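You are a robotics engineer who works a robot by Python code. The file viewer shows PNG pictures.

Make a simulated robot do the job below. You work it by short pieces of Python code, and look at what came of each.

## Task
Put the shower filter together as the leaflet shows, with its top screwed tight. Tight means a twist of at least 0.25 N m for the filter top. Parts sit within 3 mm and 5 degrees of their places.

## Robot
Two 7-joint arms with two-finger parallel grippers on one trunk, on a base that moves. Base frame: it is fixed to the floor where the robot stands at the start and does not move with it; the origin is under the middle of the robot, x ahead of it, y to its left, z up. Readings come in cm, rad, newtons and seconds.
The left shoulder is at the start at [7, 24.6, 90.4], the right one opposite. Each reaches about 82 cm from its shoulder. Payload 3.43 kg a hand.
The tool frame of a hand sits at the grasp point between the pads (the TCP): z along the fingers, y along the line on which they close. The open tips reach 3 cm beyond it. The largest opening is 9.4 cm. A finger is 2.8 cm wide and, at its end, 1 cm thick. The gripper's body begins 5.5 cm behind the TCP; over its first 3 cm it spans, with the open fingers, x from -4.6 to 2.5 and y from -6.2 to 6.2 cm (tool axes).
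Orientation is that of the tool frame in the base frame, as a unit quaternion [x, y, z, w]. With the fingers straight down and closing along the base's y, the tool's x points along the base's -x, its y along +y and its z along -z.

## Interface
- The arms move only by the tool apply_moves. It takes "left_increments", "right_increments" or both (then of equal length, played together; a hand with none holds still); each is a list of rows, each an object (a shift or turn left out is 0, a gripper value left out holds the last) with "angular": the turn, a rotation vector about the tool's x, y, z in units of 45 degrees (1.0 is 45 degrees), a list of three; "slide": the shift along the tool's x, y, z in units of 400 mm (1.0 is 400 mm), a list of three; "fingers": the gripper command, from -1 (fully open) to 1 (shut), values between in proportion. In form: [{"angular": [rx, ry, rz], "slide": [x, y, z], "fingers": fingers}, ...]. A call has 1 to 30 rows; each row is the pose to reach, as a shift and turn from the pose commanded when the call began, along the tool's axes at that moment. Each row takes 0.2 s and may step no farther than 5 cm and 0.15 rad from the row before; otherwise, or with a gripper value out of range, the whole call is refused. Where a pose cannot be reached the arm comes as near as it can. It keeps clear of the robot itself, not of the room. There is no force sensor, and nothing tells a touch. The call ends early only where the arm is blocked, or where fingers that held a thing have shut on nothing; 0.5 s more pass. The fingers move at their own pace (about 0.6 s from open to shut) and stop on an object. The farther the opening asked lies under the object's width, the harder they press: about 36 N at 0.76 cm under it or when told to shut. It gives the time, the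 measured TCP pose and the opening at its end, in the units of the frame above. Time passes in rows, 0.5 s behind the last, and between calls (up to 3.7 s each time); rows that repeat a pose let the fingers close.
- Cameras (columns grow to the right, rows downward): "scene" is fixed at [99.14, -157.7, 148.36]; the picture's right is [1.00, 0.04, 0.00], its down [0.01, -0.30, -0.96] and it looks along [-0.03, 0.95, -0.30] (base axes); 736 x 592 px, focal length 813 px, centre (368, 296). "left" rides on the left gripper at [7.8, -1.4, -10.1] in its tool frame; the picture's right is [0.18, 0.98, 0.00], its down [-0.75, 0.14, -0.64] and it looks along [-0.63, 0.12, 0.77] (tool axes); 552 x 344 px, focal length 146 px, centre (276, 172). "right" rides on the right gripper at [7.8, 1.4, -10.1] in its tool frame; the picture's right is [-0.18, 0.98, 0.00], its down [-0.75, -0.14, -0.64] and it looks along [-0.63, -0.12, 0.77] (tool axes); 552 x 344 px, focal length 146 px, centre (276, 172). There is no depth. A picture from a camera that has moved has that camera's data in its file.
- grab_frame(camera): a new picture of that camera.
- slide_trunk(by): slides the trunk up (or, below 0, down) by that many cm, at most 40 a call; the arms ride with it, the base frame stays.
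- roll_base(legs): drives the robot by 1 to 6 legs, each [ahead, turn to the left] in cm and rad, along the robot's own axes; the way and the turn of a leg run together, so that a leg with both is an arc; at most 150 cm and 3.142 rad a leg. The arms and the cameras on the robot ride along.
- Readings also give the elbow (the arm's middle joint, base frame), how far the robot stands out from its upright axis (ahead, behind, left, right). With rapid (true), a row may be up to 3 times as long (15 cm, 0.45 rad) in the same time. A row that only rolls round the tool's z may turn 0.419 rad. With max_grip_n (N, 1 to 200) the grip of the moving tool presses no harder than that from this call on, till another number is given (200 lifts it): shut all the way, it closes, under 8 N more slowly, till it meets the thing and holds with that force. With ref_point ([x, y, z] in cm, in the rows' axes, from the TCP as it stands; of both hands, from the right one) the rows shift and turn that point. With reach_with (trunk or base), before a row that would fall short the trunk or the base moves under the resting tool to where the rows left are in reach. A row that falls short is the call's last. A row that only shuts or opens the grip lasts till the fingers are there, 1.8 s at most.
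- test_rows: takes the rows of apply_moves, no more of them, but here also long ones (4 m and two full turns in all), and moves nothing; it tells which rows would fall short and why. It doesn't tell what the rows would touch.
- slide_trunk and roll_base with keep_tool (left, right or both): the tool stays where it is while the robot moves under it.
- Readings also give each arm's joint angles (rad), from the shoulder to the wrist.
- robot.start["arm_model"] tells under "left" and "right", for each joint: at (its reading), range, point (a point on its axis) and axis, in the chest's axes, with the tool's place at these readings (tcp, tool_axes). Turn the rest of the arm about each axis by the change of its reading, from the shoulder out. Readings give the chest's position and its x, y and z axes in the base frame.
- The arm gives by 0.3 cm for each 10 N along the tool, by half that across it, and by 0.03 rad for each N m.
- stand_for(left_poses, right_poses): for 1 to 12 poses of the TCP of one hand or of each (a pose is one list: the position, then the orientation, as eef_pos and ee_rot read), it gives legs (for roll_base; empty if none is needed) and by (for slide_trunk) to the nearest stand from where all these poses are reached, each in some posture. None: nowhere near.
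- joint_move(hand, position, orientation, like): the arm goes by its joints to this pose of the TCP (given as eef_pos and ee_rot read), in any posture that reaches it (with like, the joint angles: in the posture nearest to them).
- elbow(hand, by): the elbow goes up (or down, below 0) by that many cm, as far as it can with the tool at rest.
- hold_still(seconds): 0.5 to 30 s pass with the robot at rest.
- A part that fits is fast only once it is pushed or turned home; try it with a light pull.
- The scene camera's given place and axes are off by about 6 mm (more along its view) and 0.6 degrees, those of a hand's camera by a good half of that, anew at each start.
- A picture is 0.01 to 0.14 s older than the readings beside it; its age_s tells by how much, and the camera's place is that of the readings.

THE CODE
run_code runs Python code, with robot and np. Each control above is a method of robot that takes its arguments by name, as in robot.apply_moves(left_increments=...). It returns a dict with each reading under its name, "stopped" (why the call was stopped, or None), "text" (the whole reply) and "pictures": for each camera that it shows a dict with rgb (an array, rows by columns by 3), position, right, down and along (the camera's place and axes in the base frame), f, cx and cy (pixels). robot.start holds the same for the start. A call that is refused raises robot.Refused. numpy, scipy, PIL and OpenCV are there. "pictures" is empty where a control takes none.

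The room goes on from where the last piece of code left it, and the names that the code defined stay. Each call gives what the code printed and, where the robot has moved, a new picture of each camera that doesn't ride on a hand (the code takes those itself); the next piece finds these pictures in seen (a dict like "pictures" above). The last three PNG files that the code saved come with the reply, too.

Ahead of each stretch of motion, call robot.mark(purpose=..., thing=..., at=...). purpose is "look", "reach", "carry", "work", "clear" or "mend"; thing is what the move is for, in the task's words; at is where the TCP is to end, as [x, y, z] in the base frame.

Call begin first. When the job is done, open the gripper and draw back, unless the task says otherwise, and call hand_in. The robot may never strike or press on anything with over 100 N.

Request:
begin()

```text
The code runs in /workdir/runs/start0.
time_s: 0.0
left_eef_pos: [44.0, 39.05, 115.86]
left_ee_rot: [0.0, 1.0, 0.001, 0.001]
left_grip_width: 9.39
left_joint angles: [2.911, 0.319, 0.101, 0.84, 1.468, 2.861, 1.689]
left_elbow: [16.03, 33.37, 116.85]
right_eef_pos: [35.75, -4.01, 103.12]
right_ee_rot: [0.0, 1.0, 0.0, -0.001]
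right_grip_width: 9.4
right_joint angles: [2.63, 0.401, 1.309, 1.62, 1.789, 2.152, -2.723]
right_elbow: [21.5, -33.34, 114.09]
trunk travel left (down, up): [-48.4, 35.6]
robot x, y, heading: [0.25, -0.41, 0.0]
stands out: [48.9, 27.2, 45.2, 40.3]
chest position: [-0.01, -0.04, 90.43]
chest axes: [[1.0, 0.0, -0.0001], [0.0, 1.0, -0.0001], [0.0001, 0.0001, 1.0]]
at 0 s; pictures: scene
```

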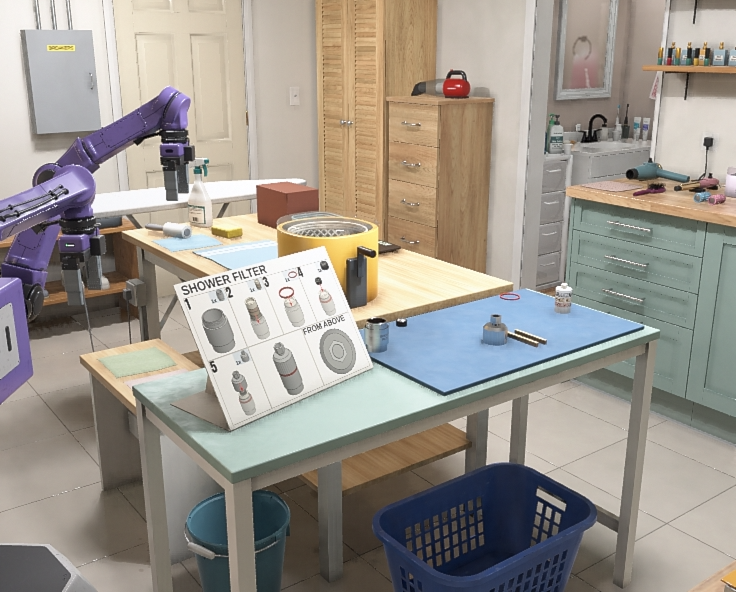

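```python
from PIL import Image
import json
print(robot.start.keys())
print(robot.start['text'])
print(robot.start['arm_model'])
p=robot.start['pictures']['scene']
print({k:v for k,v in p.items() if k!='rgb'})
im=Image.fromarray(p['rgb'])
im.crop((165,235,385,440)).resize((1100,1025),Image.LANCZOS).save('leaf.png')
im.crop((350,265,650,400)).resize((1500,675),Image.LANCZOS).save('parts.png')
l=robot.grab_frame(camera='left')['pictures']['left']
r=robot.grab_frame(camera='right')['pictures']['right']
Image.fromarray(np.vstack([l['rgb'],r['rgb']])).resize((1104,1376),Image.LANCZOS).save('hands.png')
```

```text
dict_keys(['stopped', 'text', 'time_s', 'left_eef_pos', 'left_ee_rot', 'left_grip_width', 'left_joint angles', 'left_elbow', 'right_eef_pos', 'right_ee_rot', 'right_grip_width', 'right_joint angles', 'right_elbow', 'trunk travel left (down, up)', 'robot x, y, heading', 'stands out', 'chest position', 'chest axes', 'pictures', 'arm_model'])
time_s: 0.0
left_eef_pos: [44.0, 39.05, 115.86]
left_ee_rot: [0.0, 1.0, 0.001, 0.001]
left_grip_width: 9.39
left_joint angles: [2.911, 0.319, 0.101, 0.84, 1.468, 2.861, 1.689]
left_elbow: [16.03, 33.37, 116.85]
right_eef_pos: [35.75, -4.01, 103.12]
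right_ee_rot: [0.0, 1.0, 0.0, -0.001]
right_grip_width: 9.4
right_joint angles: [2.63, 0.401, 1.309, 1.62, 1.789, 2.152, -2.723]
right_elbow: [21.5, -33.34, 114.09]
trunk travel left (down, up): [-48.4, 35.6]
robot x, y, heading: [0.25, -0.41, 0.0]
stands out: [48.9, 27.2, 45.2, 40.3]
chest position: [-0.01, -0.04, 90.43]
chest axes: [[1.0, 0.0, -0.0001], [0.0, 1.0, -0.0001], [0.0001, 0.0001, 1.0]]
{'left': {'at': [2.91086, 0.31957, 0.10071, 0.84038, 1.46747, 2.8599, 1.68913], 'range': [[-1.15192, 2.96706], [-0.40143, 2.56563], [-2.56563, 2.56563], [0.03491, 2.51327], [-2.86234, 2.86234], [-2.86234, 2.86234], [-3.00197, 3.00197]], 'point': [[6.99, 17.7, 0.01], [6.99, 24.62, 0.01], [8.87, 27.35, 8.04], [16.17, 33.43, 26.19], [24.05, 35.8, 33.65], [43.87, 38.94, 44.34], [43.87, 38.94, 38.84]], 'axis': [[0.0, -1.0, -0.0001], [-0.9735, 0.0, 0.2286], [-0.217, -0.3141, -0.9243], [0.0265, 0.9446, -0.3272], [-0.8717, -0.1385, -0.4702], [-0.8599, 0.1027, 0.5001], [-0.0001, 0.0002, 1.0]], 'slides': [False, False, False, False, False, False, False], 'tcp': [43.87, 38.94, 25.34], 'tool_axes': [[-1.0, 0.0005, -0.0001], [0.0005, 1.0, -0.0002], [0.0001, -0.0002, -1.0]]}, 'right': {'at': [2.62986, 0.40125, 1.30917, 1.62001, 1.78914, 2.15251, -2.72219], 'range': [[-1.15192, 2.96706], [-0.40143, 2.56563], [-2.56563, 2.56563], [0.03491, 2.51327], [-2.86234, 2.86234], [-2.86234, 2.86234], [-3.00197, 3.00197]], 'point': [[6.99, -17.72, 0.01], [6.99, -24.64, 0.01], [10.9, -28.03, 6.98], [21.25, -33.31, 23.85], [26.8, -24.63, 28.0], [35.61, -3.99, 31.7], [35.61, -3.99, 26.2]], 'axis': [[0.0, -1.0, -0.0001], [0.872, 0.0, -0.4895], [0.4506, -0.3907, 0.8027], [-0.7929, 0.238, 0.561], [0.3875, 0.9074, 0.1627], [-0.3524, 0.7913, -0.4996], [0.0003, 0.0009, -1.0]], 'slides': [False, False, False, False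, False, False, False], 'tcp': [35.62, -3.97, 12.7], 'tool_axes': [[-1.0, 0.0001, -0.0003], [0.0001, 1.0, 0.0009], [0.0003, 0.0009, -1.0]]}}
{'position': array([  99.14, -157.7 ,  148.36]), 'right': array([0.9994, 0.0356, 0.    ]), 'down': array([ 0.0105, -0.2959, -0.9552]), 'along': array([-0.034 ,  0.9546, -0.2961]), 'f': 813.3, 'cx': 368.0, 'cy': 296.0, 'age_s': 0.116}
at 0 s; pictures: leaf.png, parts.png, hands.png
```

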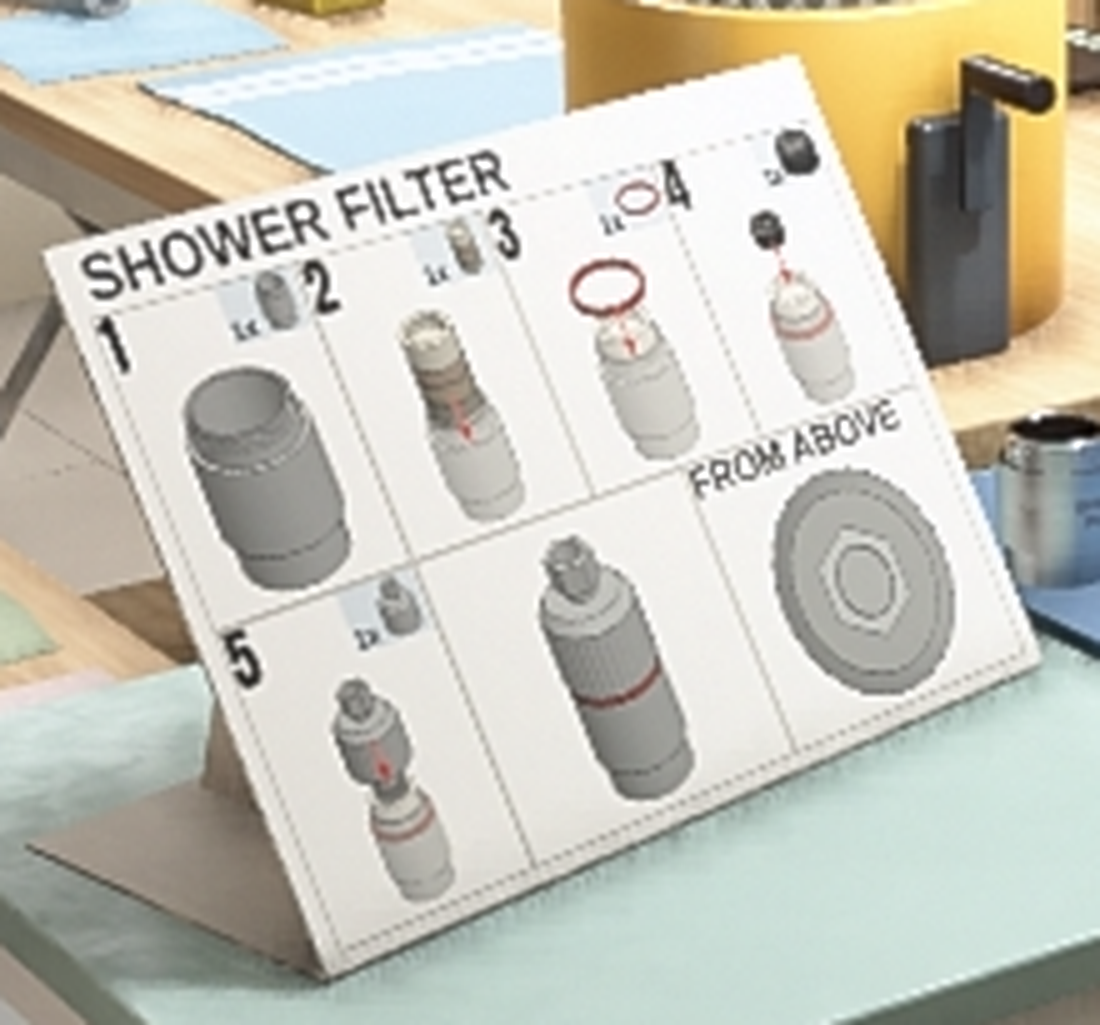

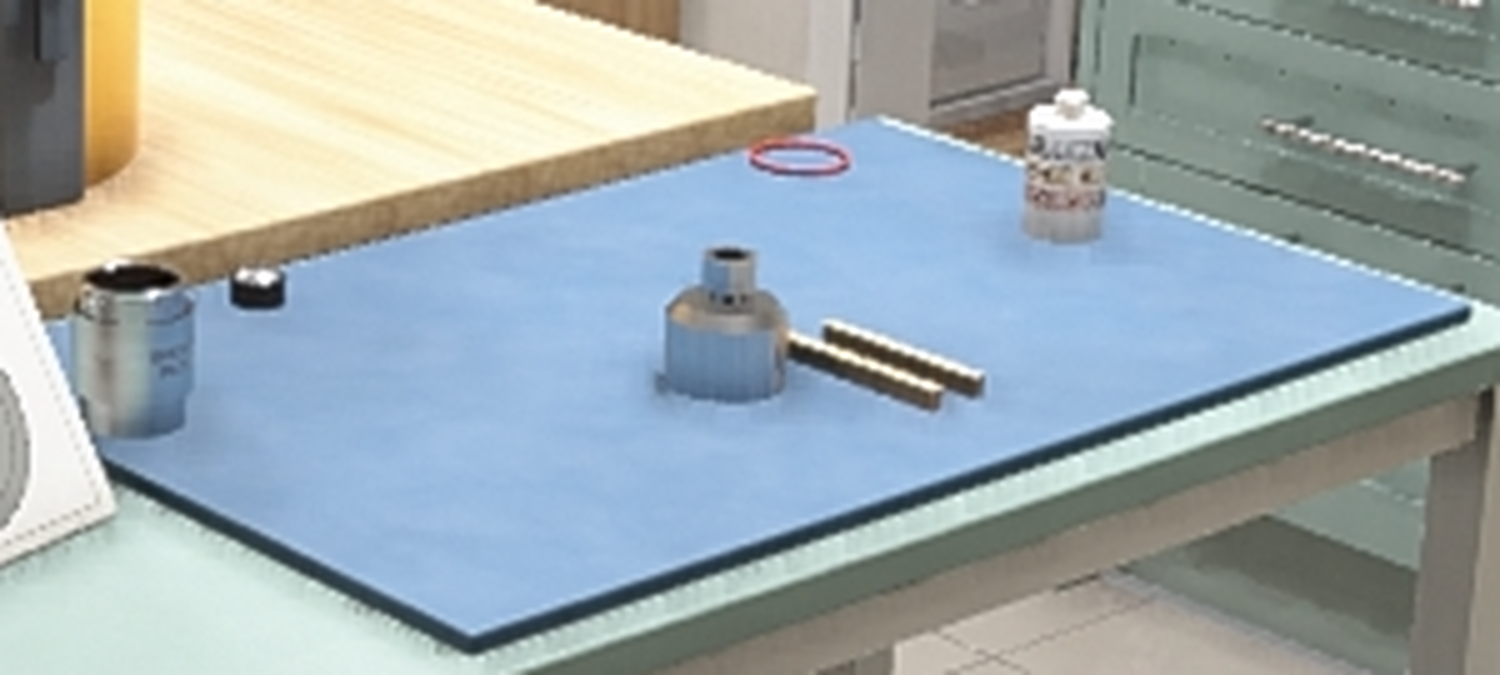

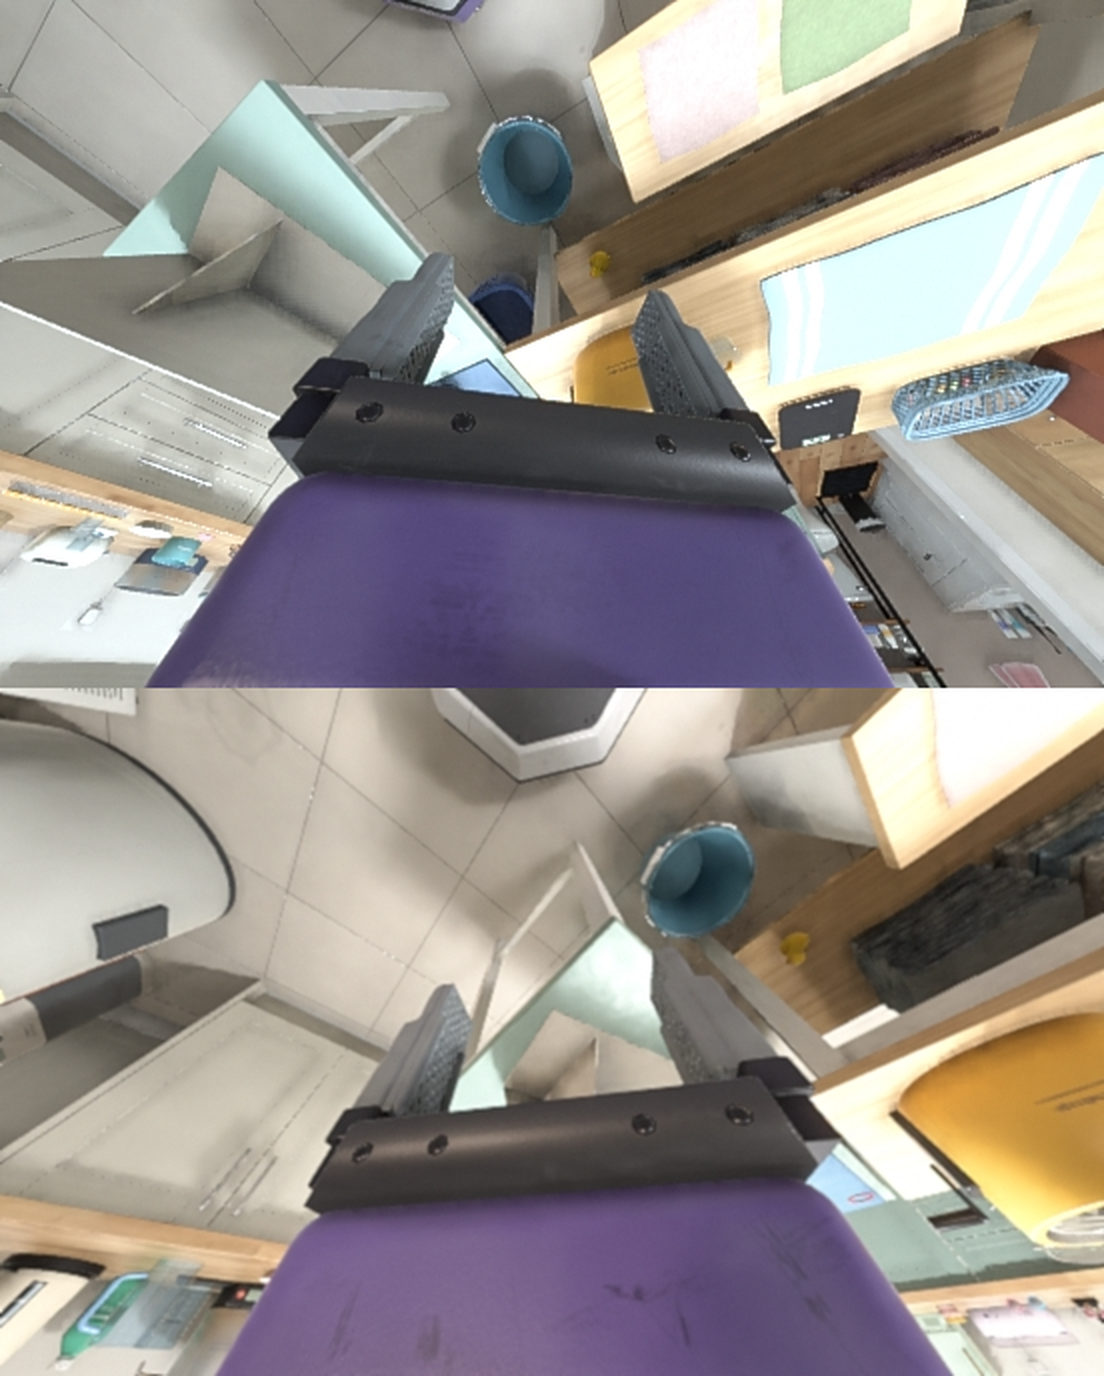

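```python
import cv2
from scipy.spatial.transform import Rotation as R, Slerp
np.set_printoptions(precision=3,suppress=True,linewidth=160)
def ray(p,u,v):
    d=np.array(p['along'])+np.array(p['right'])*(u-p['cx'])/p['f']+np.array(p['down'])*(v-p['cy'])/p['f']
    return np.array(p['position'],float),d/np.linalg.norm(d)
def onz(p,u,v,z):
    o,d=ray(p,u,v); return o+d*(z-o[2])/d[2]
def proj(p,X):
    X=np.atleast_2d(X)-np.array(p['position'])
    a=X@np.array(p['along'])
    return np.stack([p['cx']+p['f']*(X@np.array(p['right']))/a,p['cy']+p['f']*(X@np.array(p['down']))/a],-1)
def tri(obs):
    A=np.zeros((3,3));b=np.zeros(3)
    for p,u,v in obs:
        o,d=ray(p,u,v);M=np.eye(3)-np.outer(d,d);A+=M;b+=M@o
    X=np.linalg.solve(A,b)
    return X,[ (proj(p,X)[0]-[u,v]).round(1) for p,u,v in obs]
def crop(p,box,s,name=None,grid=10):
    rgb=p['rgb'] if isinstance(p,dict) else p
    x0,y0,x1,y1=box
    im=np.array(Image.fromarray(np.clip(rgb,0,255).astype(np.uint8)).crop(box).resize(((x1-x0)*s,(y1-y0)*s),Image.BICUBIC))
    if grid:
        for x in range((x0//grid+1)*grid,x1,grid):
            cv2.line(im,((x-x0)*s,0),((x-x0)*s,8),(255,0,0),1); cv2.putText(im,str(x),((x-x0)*s-12,20),0,0.4,(255,0,0),1)
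        for y in range((y0//grid+1)*grid,y1,grid):
            cv2.line(im,(0,(y-y0)*s),(8,(y-y0)*s),(255,0,0),1); cv2.putText(im,str(y),(10,(y-y0)*s+4),0,0.4,(255,0,0),1)
    if name: Image.fromarray(im).save(name)
    return im
def avg(cam,n=8):
    ps=[robot.grab_frame(camera=cam)['pictures'][cam] for _ in range(n)]
    q=dict(ps[-1]); q['rgb']=np.mean([x['rgb'].astype(float) for x in ps],0).round().astype(np.uint8); return q
S0=avg('scene');L0=avg('left',4);R0=avg('right',4)
print({k:v for k,v in L0.items() if k!='rgb'});print({k:v for k,v in R0.items() if k!='rgb'})
crop(S0,(0,0,736,592),2,'s.png',50)
crop(L0,(0,0,552,344),3,'l.png',20)
crop(R0,(0,0,552,344),3,'r.png',20)
```

```text
{'position': array([ 36.18,  37.5 , 125.89]), 'right': array([-0.184,  0.983,  0.001]), 'down': array([0.755, 0.141, 0.641]), 'along': array([ 0.63 ,  0.119, -0.767]), 'f': 146.3, 'cx': 276.0, 'cy': 172.0, 'age_s': 0.118}
{'position': array([ 27.77,  -2.63, 113.36]), 'right': array([ 0.185,  0.983, -0.001]), 'down': array([ 0.753, -0.141,  0.643]), 'along': array([ 0.632, -0.119, -0.766]), 'f': 146.3, 'cx': 276.0, 'cy': 172.0, 'age_s': 0.111}
at 0 s; pictures: s.png, l.png, r.png
```

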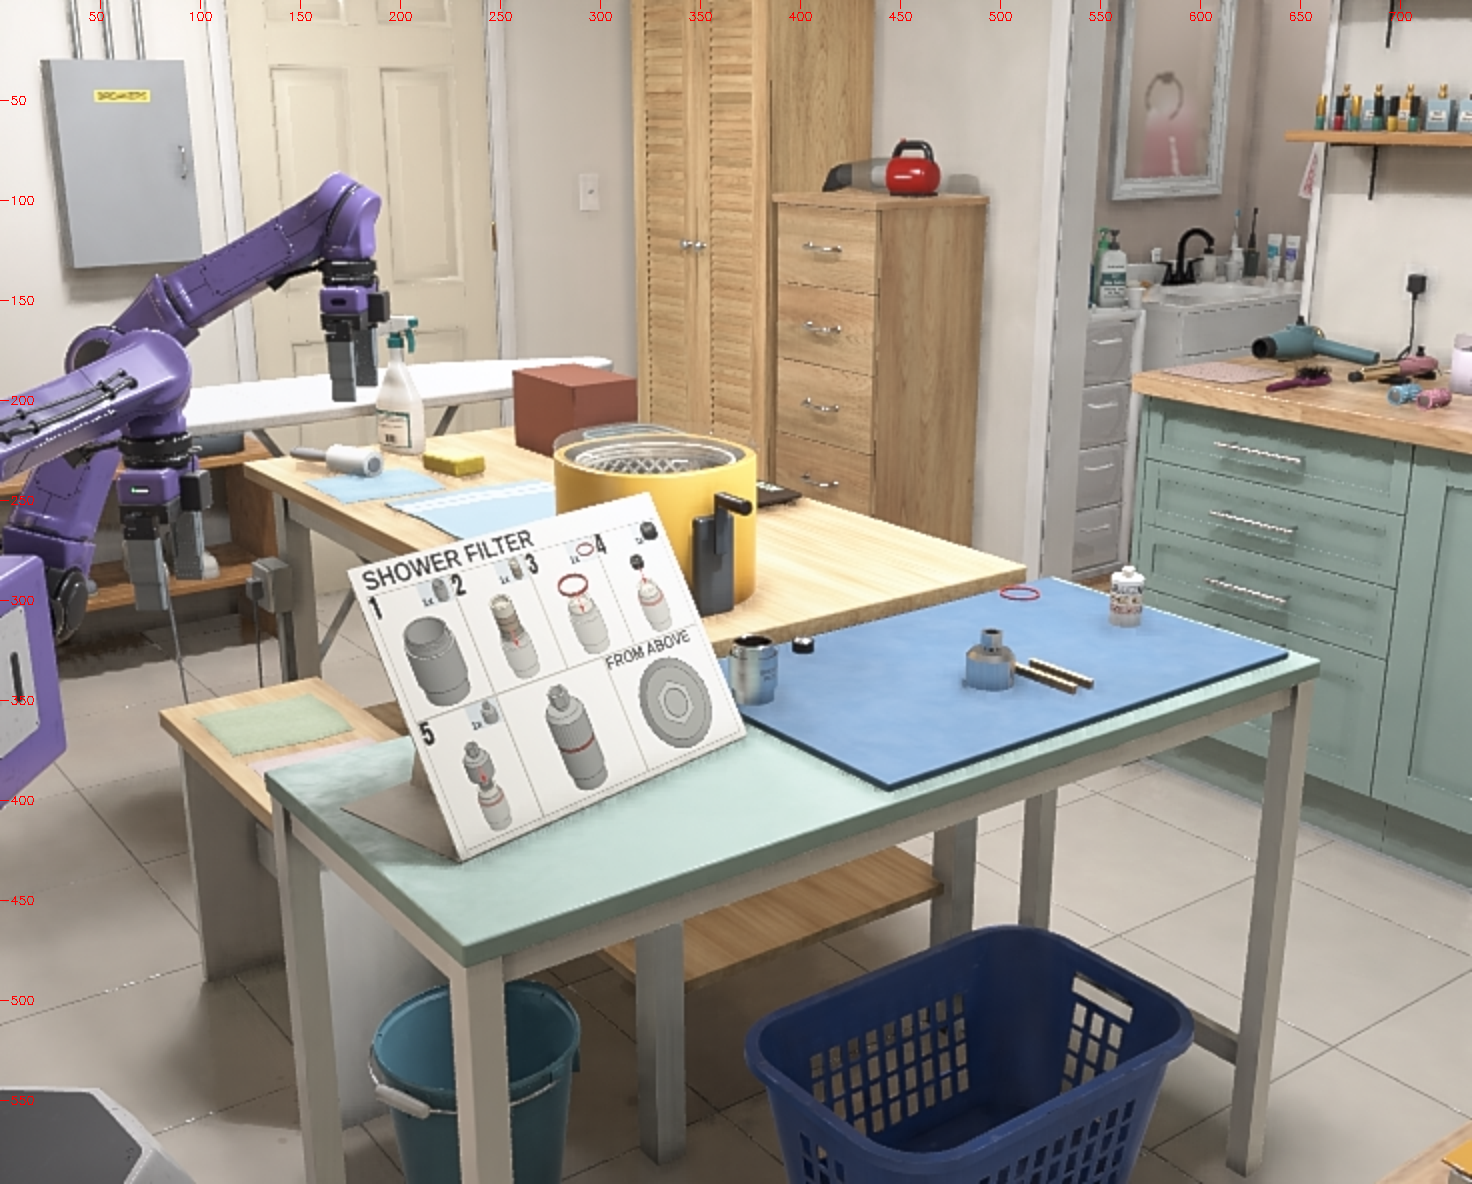

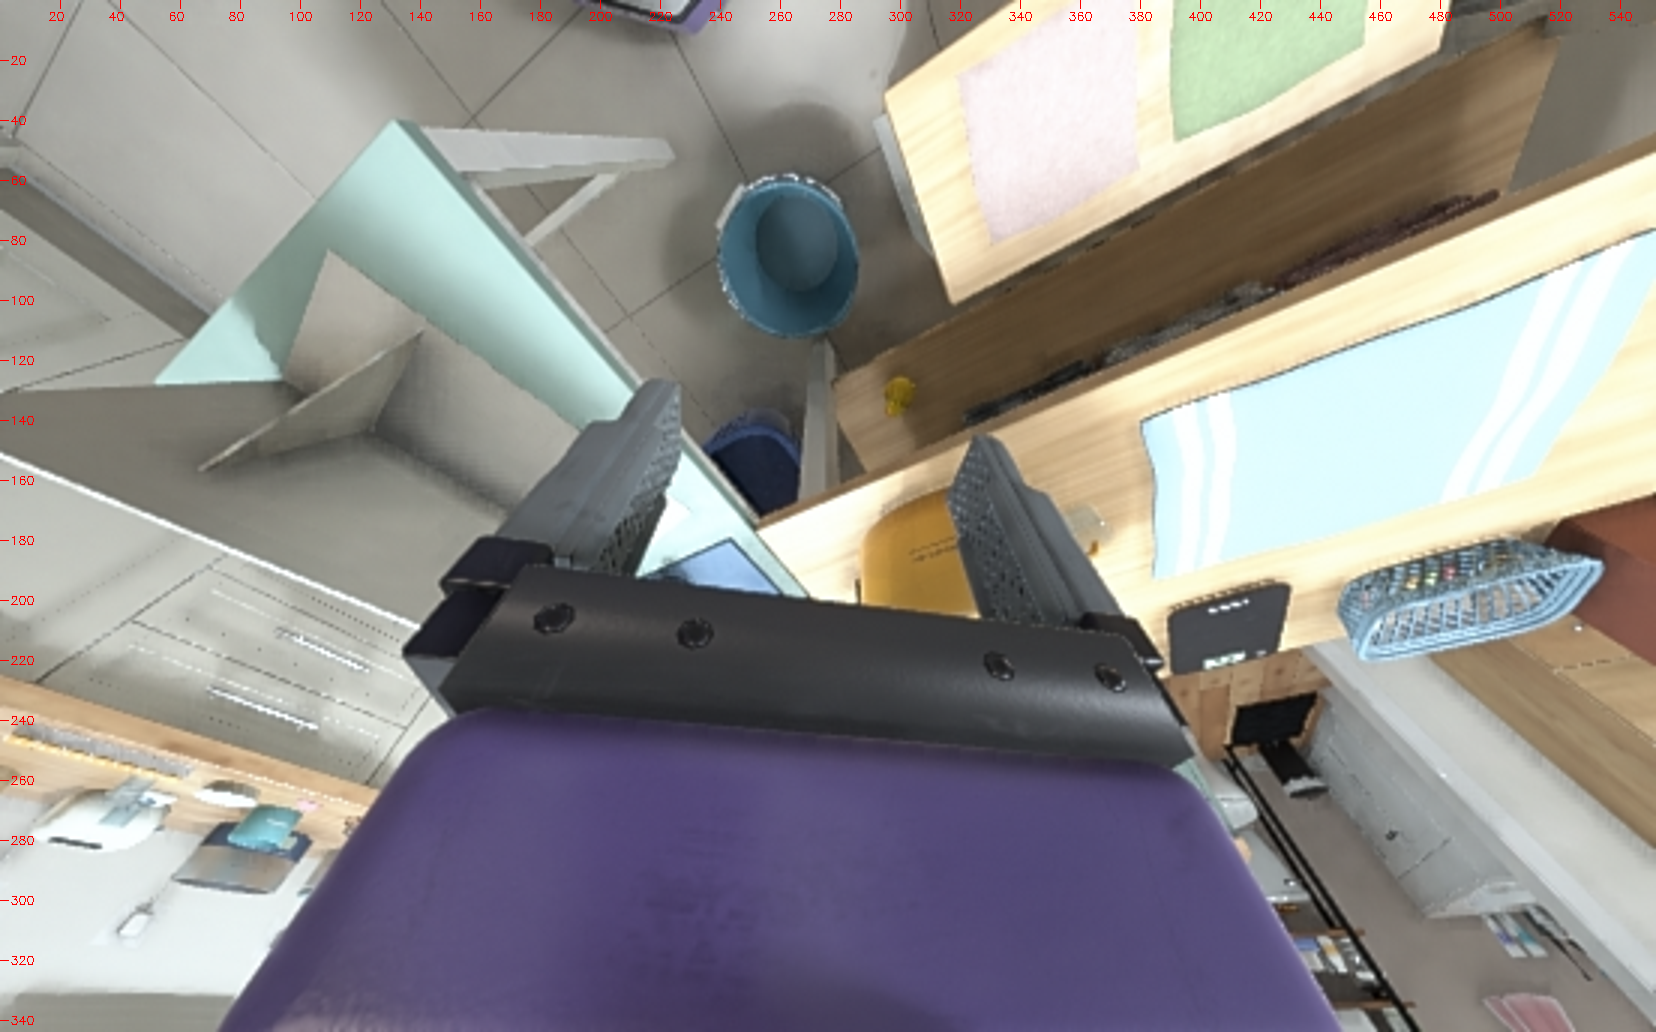

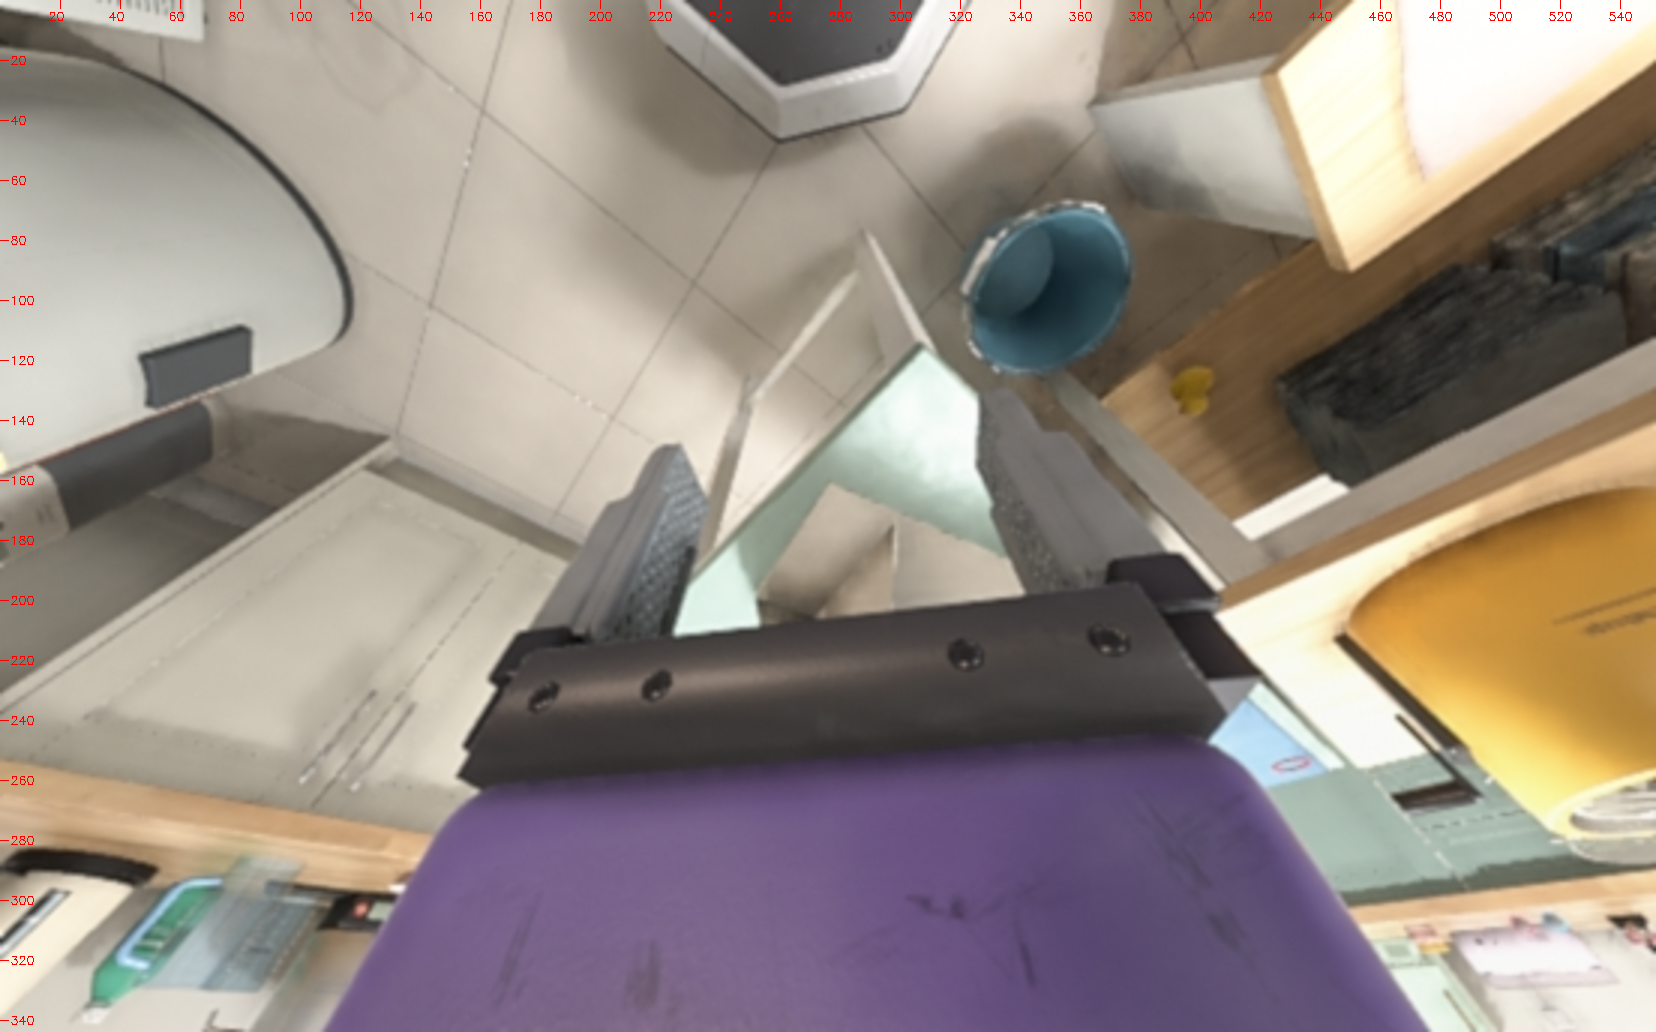

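```python
print('corner',tri([(S0,133,387),(L0,131.5,40.5),(R0,306.5,115.5)]))
print('leaf foot',tri([(S0,170,404),(L0,109.3,83.3),(R0,276.7,161)]))
print('ring',tri([(S0,510,296.7),(R0,430.3,255)]))
print('bench corner',tri([(L0,295,31),(R0,425,23.5)]))
print('leg far right bottom',onz(S0,622,588,0))
for z in (74,75,76,77):
    print(z,[onz(S0,u,v,z)[:2] for u,v in [(133,387),(232,473),(660,330)]])
print('floor pts right cam')
for n,(u,v) in dict(cabL=(133,152),cab2=(190,186),base1=(260,47),base2=(302,37),base3=(222,15),leg=(288,77),leg2=(249,126)).items(): print(n,onz(R0,u,v,0))
for n,(u,v) in dict(cabL=(8,53),cab2=(70,104),leg=(223,50)).items(): print(n,onz(L0,u,v,0))
def topview(p,z,xr=(-100,260),yr=(-220,140),s=3):
    xs=np.arange(xr[0],xr[1],1/s);ys=np.arange(yr[1],yr[0],-1/s)
    X,Y=np.meshgrid(xs,ys);P=np.stack([X,Y,np.full_like(X,z)],-1).reshape(-1,3)
    uv=proj(p,P);a=(P-p['position'])@p['along'];uv[a<=0]=-10
    uv=uv.reshape(*X.shape,2).astype(np.float32)-0.5
    im=cv2.remap(p['rgb'],uv[...,0],uv[...,1],cv2.INTER_CUBIC)
    g=50 if xr[1]-xr[0]>150 else (10 if xr[1]-xr[0]>30 else 2)
    for x in np.arange(np.ceil(xr[0]/g)*g,xr[1],g):
        for y in np.arange(np.ceil(yr[0]/g)*g,yr[1],g):
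            c=(int((x-xr[0])*s),int((yr[1]-y)*s));cv2.circle(im,c,2,(255,0,0),-1);cv2.putText(im,'%d,%d'%(x,y),c,0,0.4,(255,0,0),1)
    return im
Image.fromarray(topview(R0,0)).save('r.png');Image.fromarray(topview(L0,0)).save('l.png');Image.fromarray(topview(S0,0)).save('s.png')
```

```text
corner (array([41.596,  2.459, 77.358]), [array([-4.6,  0.7]), array([2.3, 3.4]), array([0.6, 1.3])])
leaf foot (array([52.657, -7.187, 78.085]), [array([-3.3,  0.2]), array([2.1, 2.9]), array([-0.2, -0.2])])
ring (array([132.03 ,  66.882,  79.459]), [array([ 0.2, -1.7]), array([-0.9, -0.9])])
bench corner (array([29.905, 43.509, 49.573]), [array([-0.5,  1.4]), array([ 1. , -1.9])])
leg far right bottom [164.583  41.836   0.   ]
74 [array([39.797, 10.442]), array([ 69.803, -27.233]), array([171.115,  53.633])]
75 [array([40.595,  8.18 ]), array([ 70.197, -28.988]), array([170.147,  50.791])]
76 [array([41.393,  5.919]), array([ 70.592, -30.742]), array([169.179,  47.949])]
77 [array([42.191,  3.658]), array([ 70.987, -32.497]), array([168.211,  45.107])]
floor pts right cam
cabL [  74.096 -143.658    0.   ]
cab2 [ 123.693 -117.13     0.   ]
base1 [ 25.077 -11.825   0.   ]
base2 [25.299 12.804  0.   ]
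base3 [  8.779 -28.42    0.   ]
leg [42.948  2.403  0.   ]
leg2 [ 70.086 -32.688  -0.   ]
cabL [  70.646 -137.766    0.   ]
cab2 [  99.723 -119.583    0.   ]
leg [42.695  3.194  0.   ]
at 0 s; pictures: r.png, l.png, s.png
```

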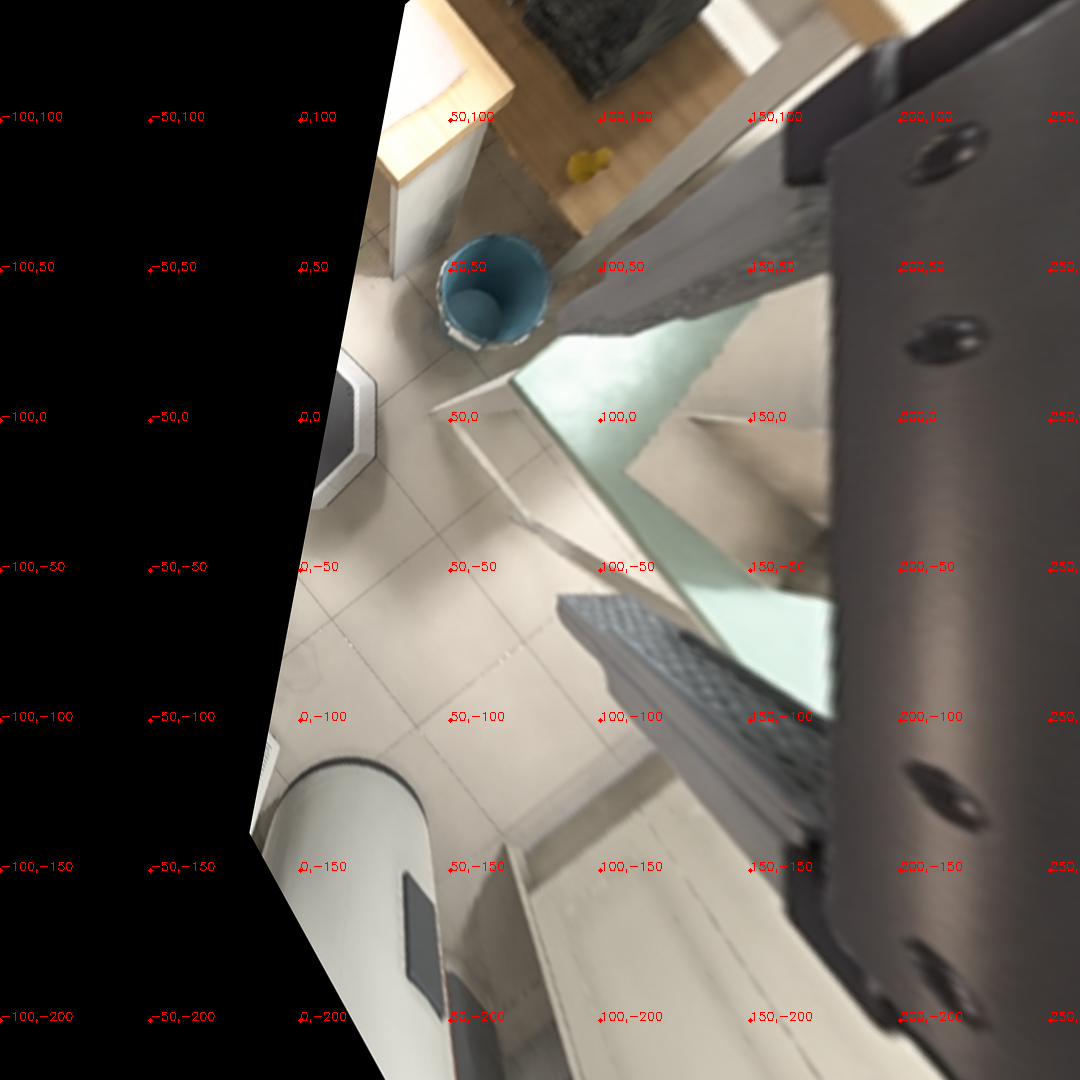

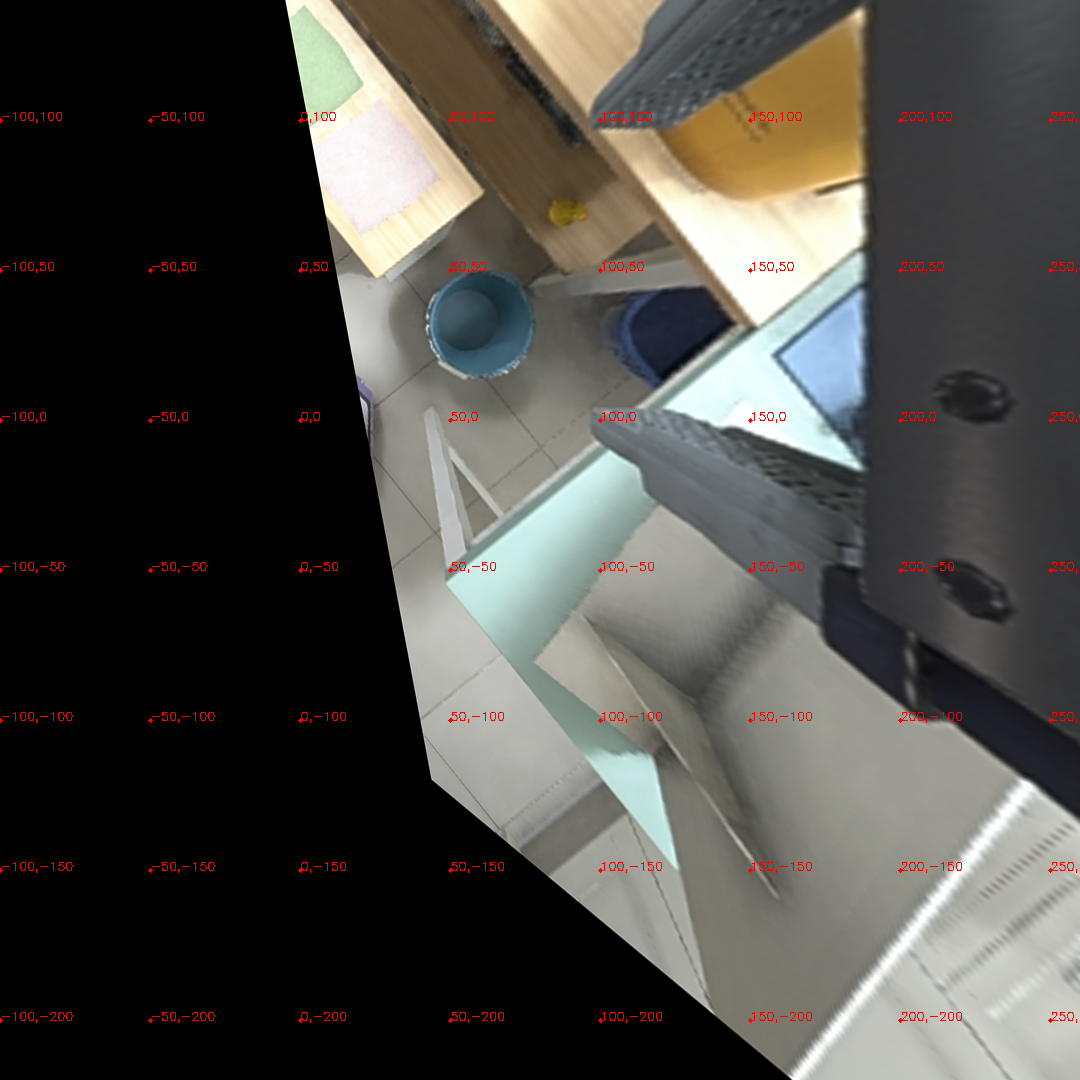

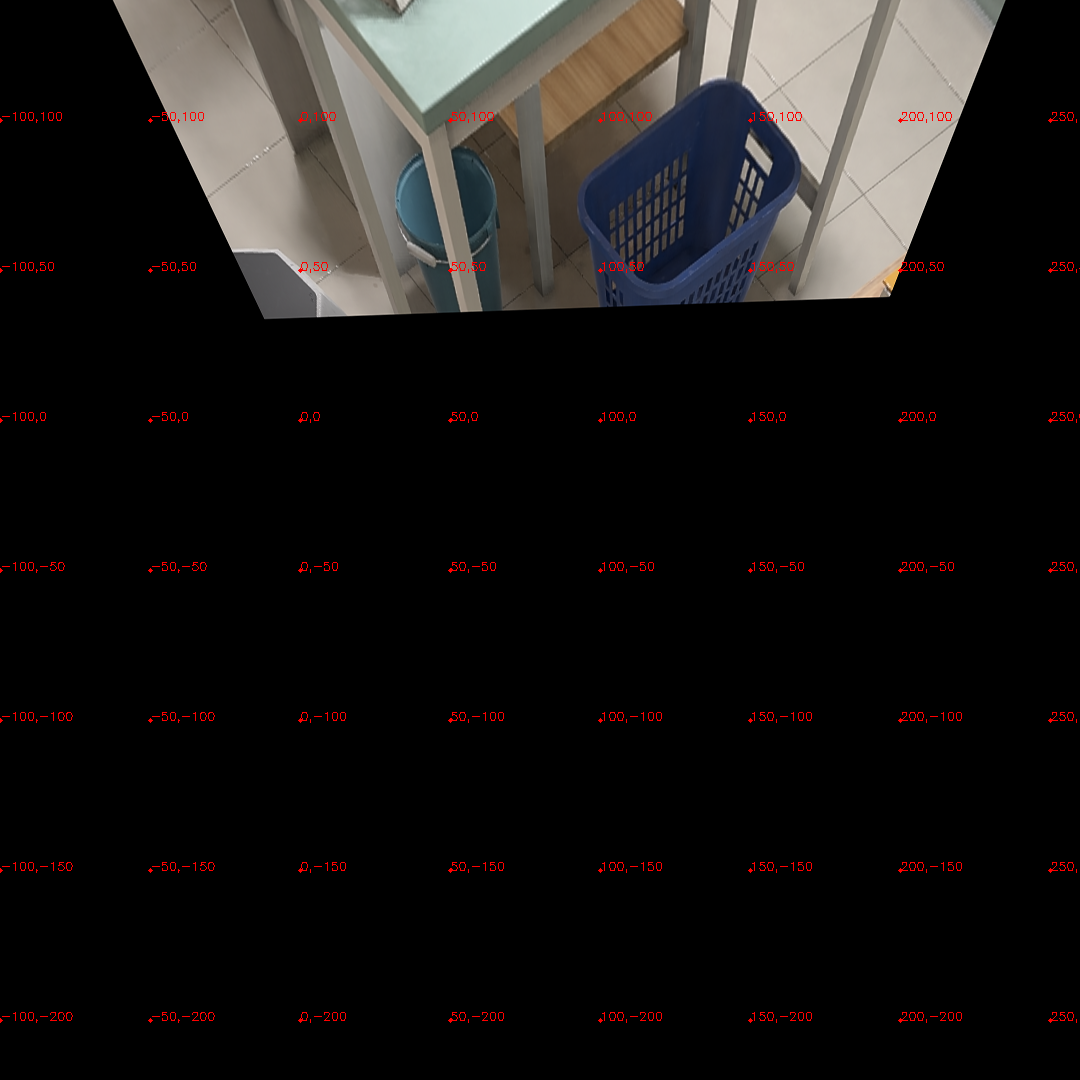

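```python
A=onz(S0,232,473,77.5);B=onz(S0,660,330,77.5)
th=np.arctan2(*(B-A)[[1,0]]);print(A,B,np.degrees(th))
U=np.array([np.cos(th),np.sin(th),0]);W=np.array([-np.sin(th),np.cos(th),0]);Z=np.array([0,0,1.])
O=np.array([A[0],A[1],0])
def T(X): X=np.array(X,float)-O; return np.array([X@U,X@W,X[2]])
def Bf(u,w,z): return O+u*U+w*W+z*Z
for n,(u,v) in dict(body=(377,349),cap=(402,325),ring=(510,296.7),cart=(563,311),top=(495,341),r1a=(508,337),r1b=(537,346),r2a=(515,334),r2b=(545,343),matFL=(444,392),matFR=(644,326),matBR=(526,288)).items():
    X=onz(S0,u,v,78.3);print(n,X,T(X), 'mm/px',10*((X-S0['position'])@S0['along'])/813)
print('robot',T([0,0,0]),'cam',T(S0['position']))
for z in (86,88,90,92,94):
    print(z,'S',T(onz(S0,690,592,z)),T(onz(S0,736,563,z)),'R',T(onz(R0,0,252,z)),T(onz(R0,140,278,z)),'L',T(onz(L0,0,225,z)),T(onz(L0,120,262,z)))
print('cab base',T(onz(R0,133,152,0)),T(onz(R0,190,186,0)),T(onz(R0,130,146,0)))
print('heater',[T(onz(R0,u,v,0)) for u,v in [(40,22),(80,45),(105,72),(117,100)]])
crop(S0,(355,305,415,360),16,'a.png')
crop(S0,(475,305,555,355),16,'b.png')
crop(S0,(495,275,580,320),16,'c.png')
```

```text
[ 71.184 -33.374  77.5  ] [167.727  43.686  77.5  ] 38.59652473521726
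body [94.789 25.24  78.3  ] [55.014 31.085 78.3  ] mm/px 2.405005671040729
cap [100.87   42.943  78.3  ] [70.811 41.127 78.3  ] mm/px 2.610332439371374
ring [132.292  68.948  78.3  ] [111.592  41.85   78.3  ] mm/px 2.902534902112363
cart [145.103  56.171  78.3  ] [113.633  23.872  78.3  ] mm/px 2.747147726760912
top [123.763  31.787  78.3  ] [81.743 18.127 78.3  ] mm/px 2.469763587120491
r1a [127.34   34.785  78.3  ] [86.409 18.238 78.3  ] mm/px 2.5034675465981593
r1b [133.559  28.655  78.3  ] [87.445  9.568 78.3  ] mm/px 2.4288894209714855
r2a [129.392  37.063  78.3  ] [89.434 18.738 78.3  ] mm/px 2.529355401316893
r2b [135.857  30.811  78.3  ] [90.587  9.82  78.3  ] mm/px 2.4532503556024787
matFL [109.529   0.464  78.3  ] [51.079  2.525 78.3  ] mm/px 2.1079337209985143
matFR [163.746  44.395  78.3  ] [120.858   3.038  78.3  ] mm/px 2.6010828983133623
matBR [138.25   77.971  78.3  ] [121.877  45.184  78.3  ] mm/px 3.0059789845217724
robot [-34.814  70.491   0.   ] cam [ -55.709 -114.608  148.36 ]
86 S [ 23.994 -71.509  86.   ] [ 33.737 -71.68   86.   ] R [-63.6   -84.011  86.   ] [ -7.635 -87.54   86.   ] L [ 11.385 -78.585  86.   ] [ 68.34  -78.879  86.   ]
88 S [ 21.438 -72.891  88.   ] [ 30.869 -73.056  88.   ] R [-60.03  -74.134  88.   ] [ -8.155 -77.405  88.   ] L [ 11.66  -70.772  88.   ] [ 65.758 -71.052  88.   ]
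90 S [ 18.882 -74.273  90.   ] [ 28.    -74.433  90.   ] R [-56.459 -64.256  90.   ] [ -8.675 -67.27   90.   ] L [ 11.934 -62.96   90.   ] [ 63.177 -63.225  90.   ]
92 S [ 16.326 -75.656  92.   ] [ 25.131 -75.81   92.   ] R [-52.888 -54.379  92.   ] [ -9.195 -57.134  92.   ] L [ 12.208 -55.148  92.   ] [ 60.596 -55.398  92.   ]
94 S [ 13.77  -77.038  94.   ] [ 22.263 -77.187  94.   ] R [-49.317 -44.502  94.   ] [ -9.716 -46.999  94.   ] L [ 12.483 -47.336  94.   ] [ 58.015 -47.571  94.   ]
cab base [-66.523 -88.01    0.   ] [-11.211 -98.217   0.   ] [-69.62 -82.5   -0.  ]
heater [array([-119.504,  -24.256,    0.   ]), array([-103.002,  -22.515,    0.   ]), array([-90.812, -29.33 ,   0.   ]), array([-82.913, -44.497,   0.   ])]
at 0 s; pictures: a.png, b.png, c.png
```

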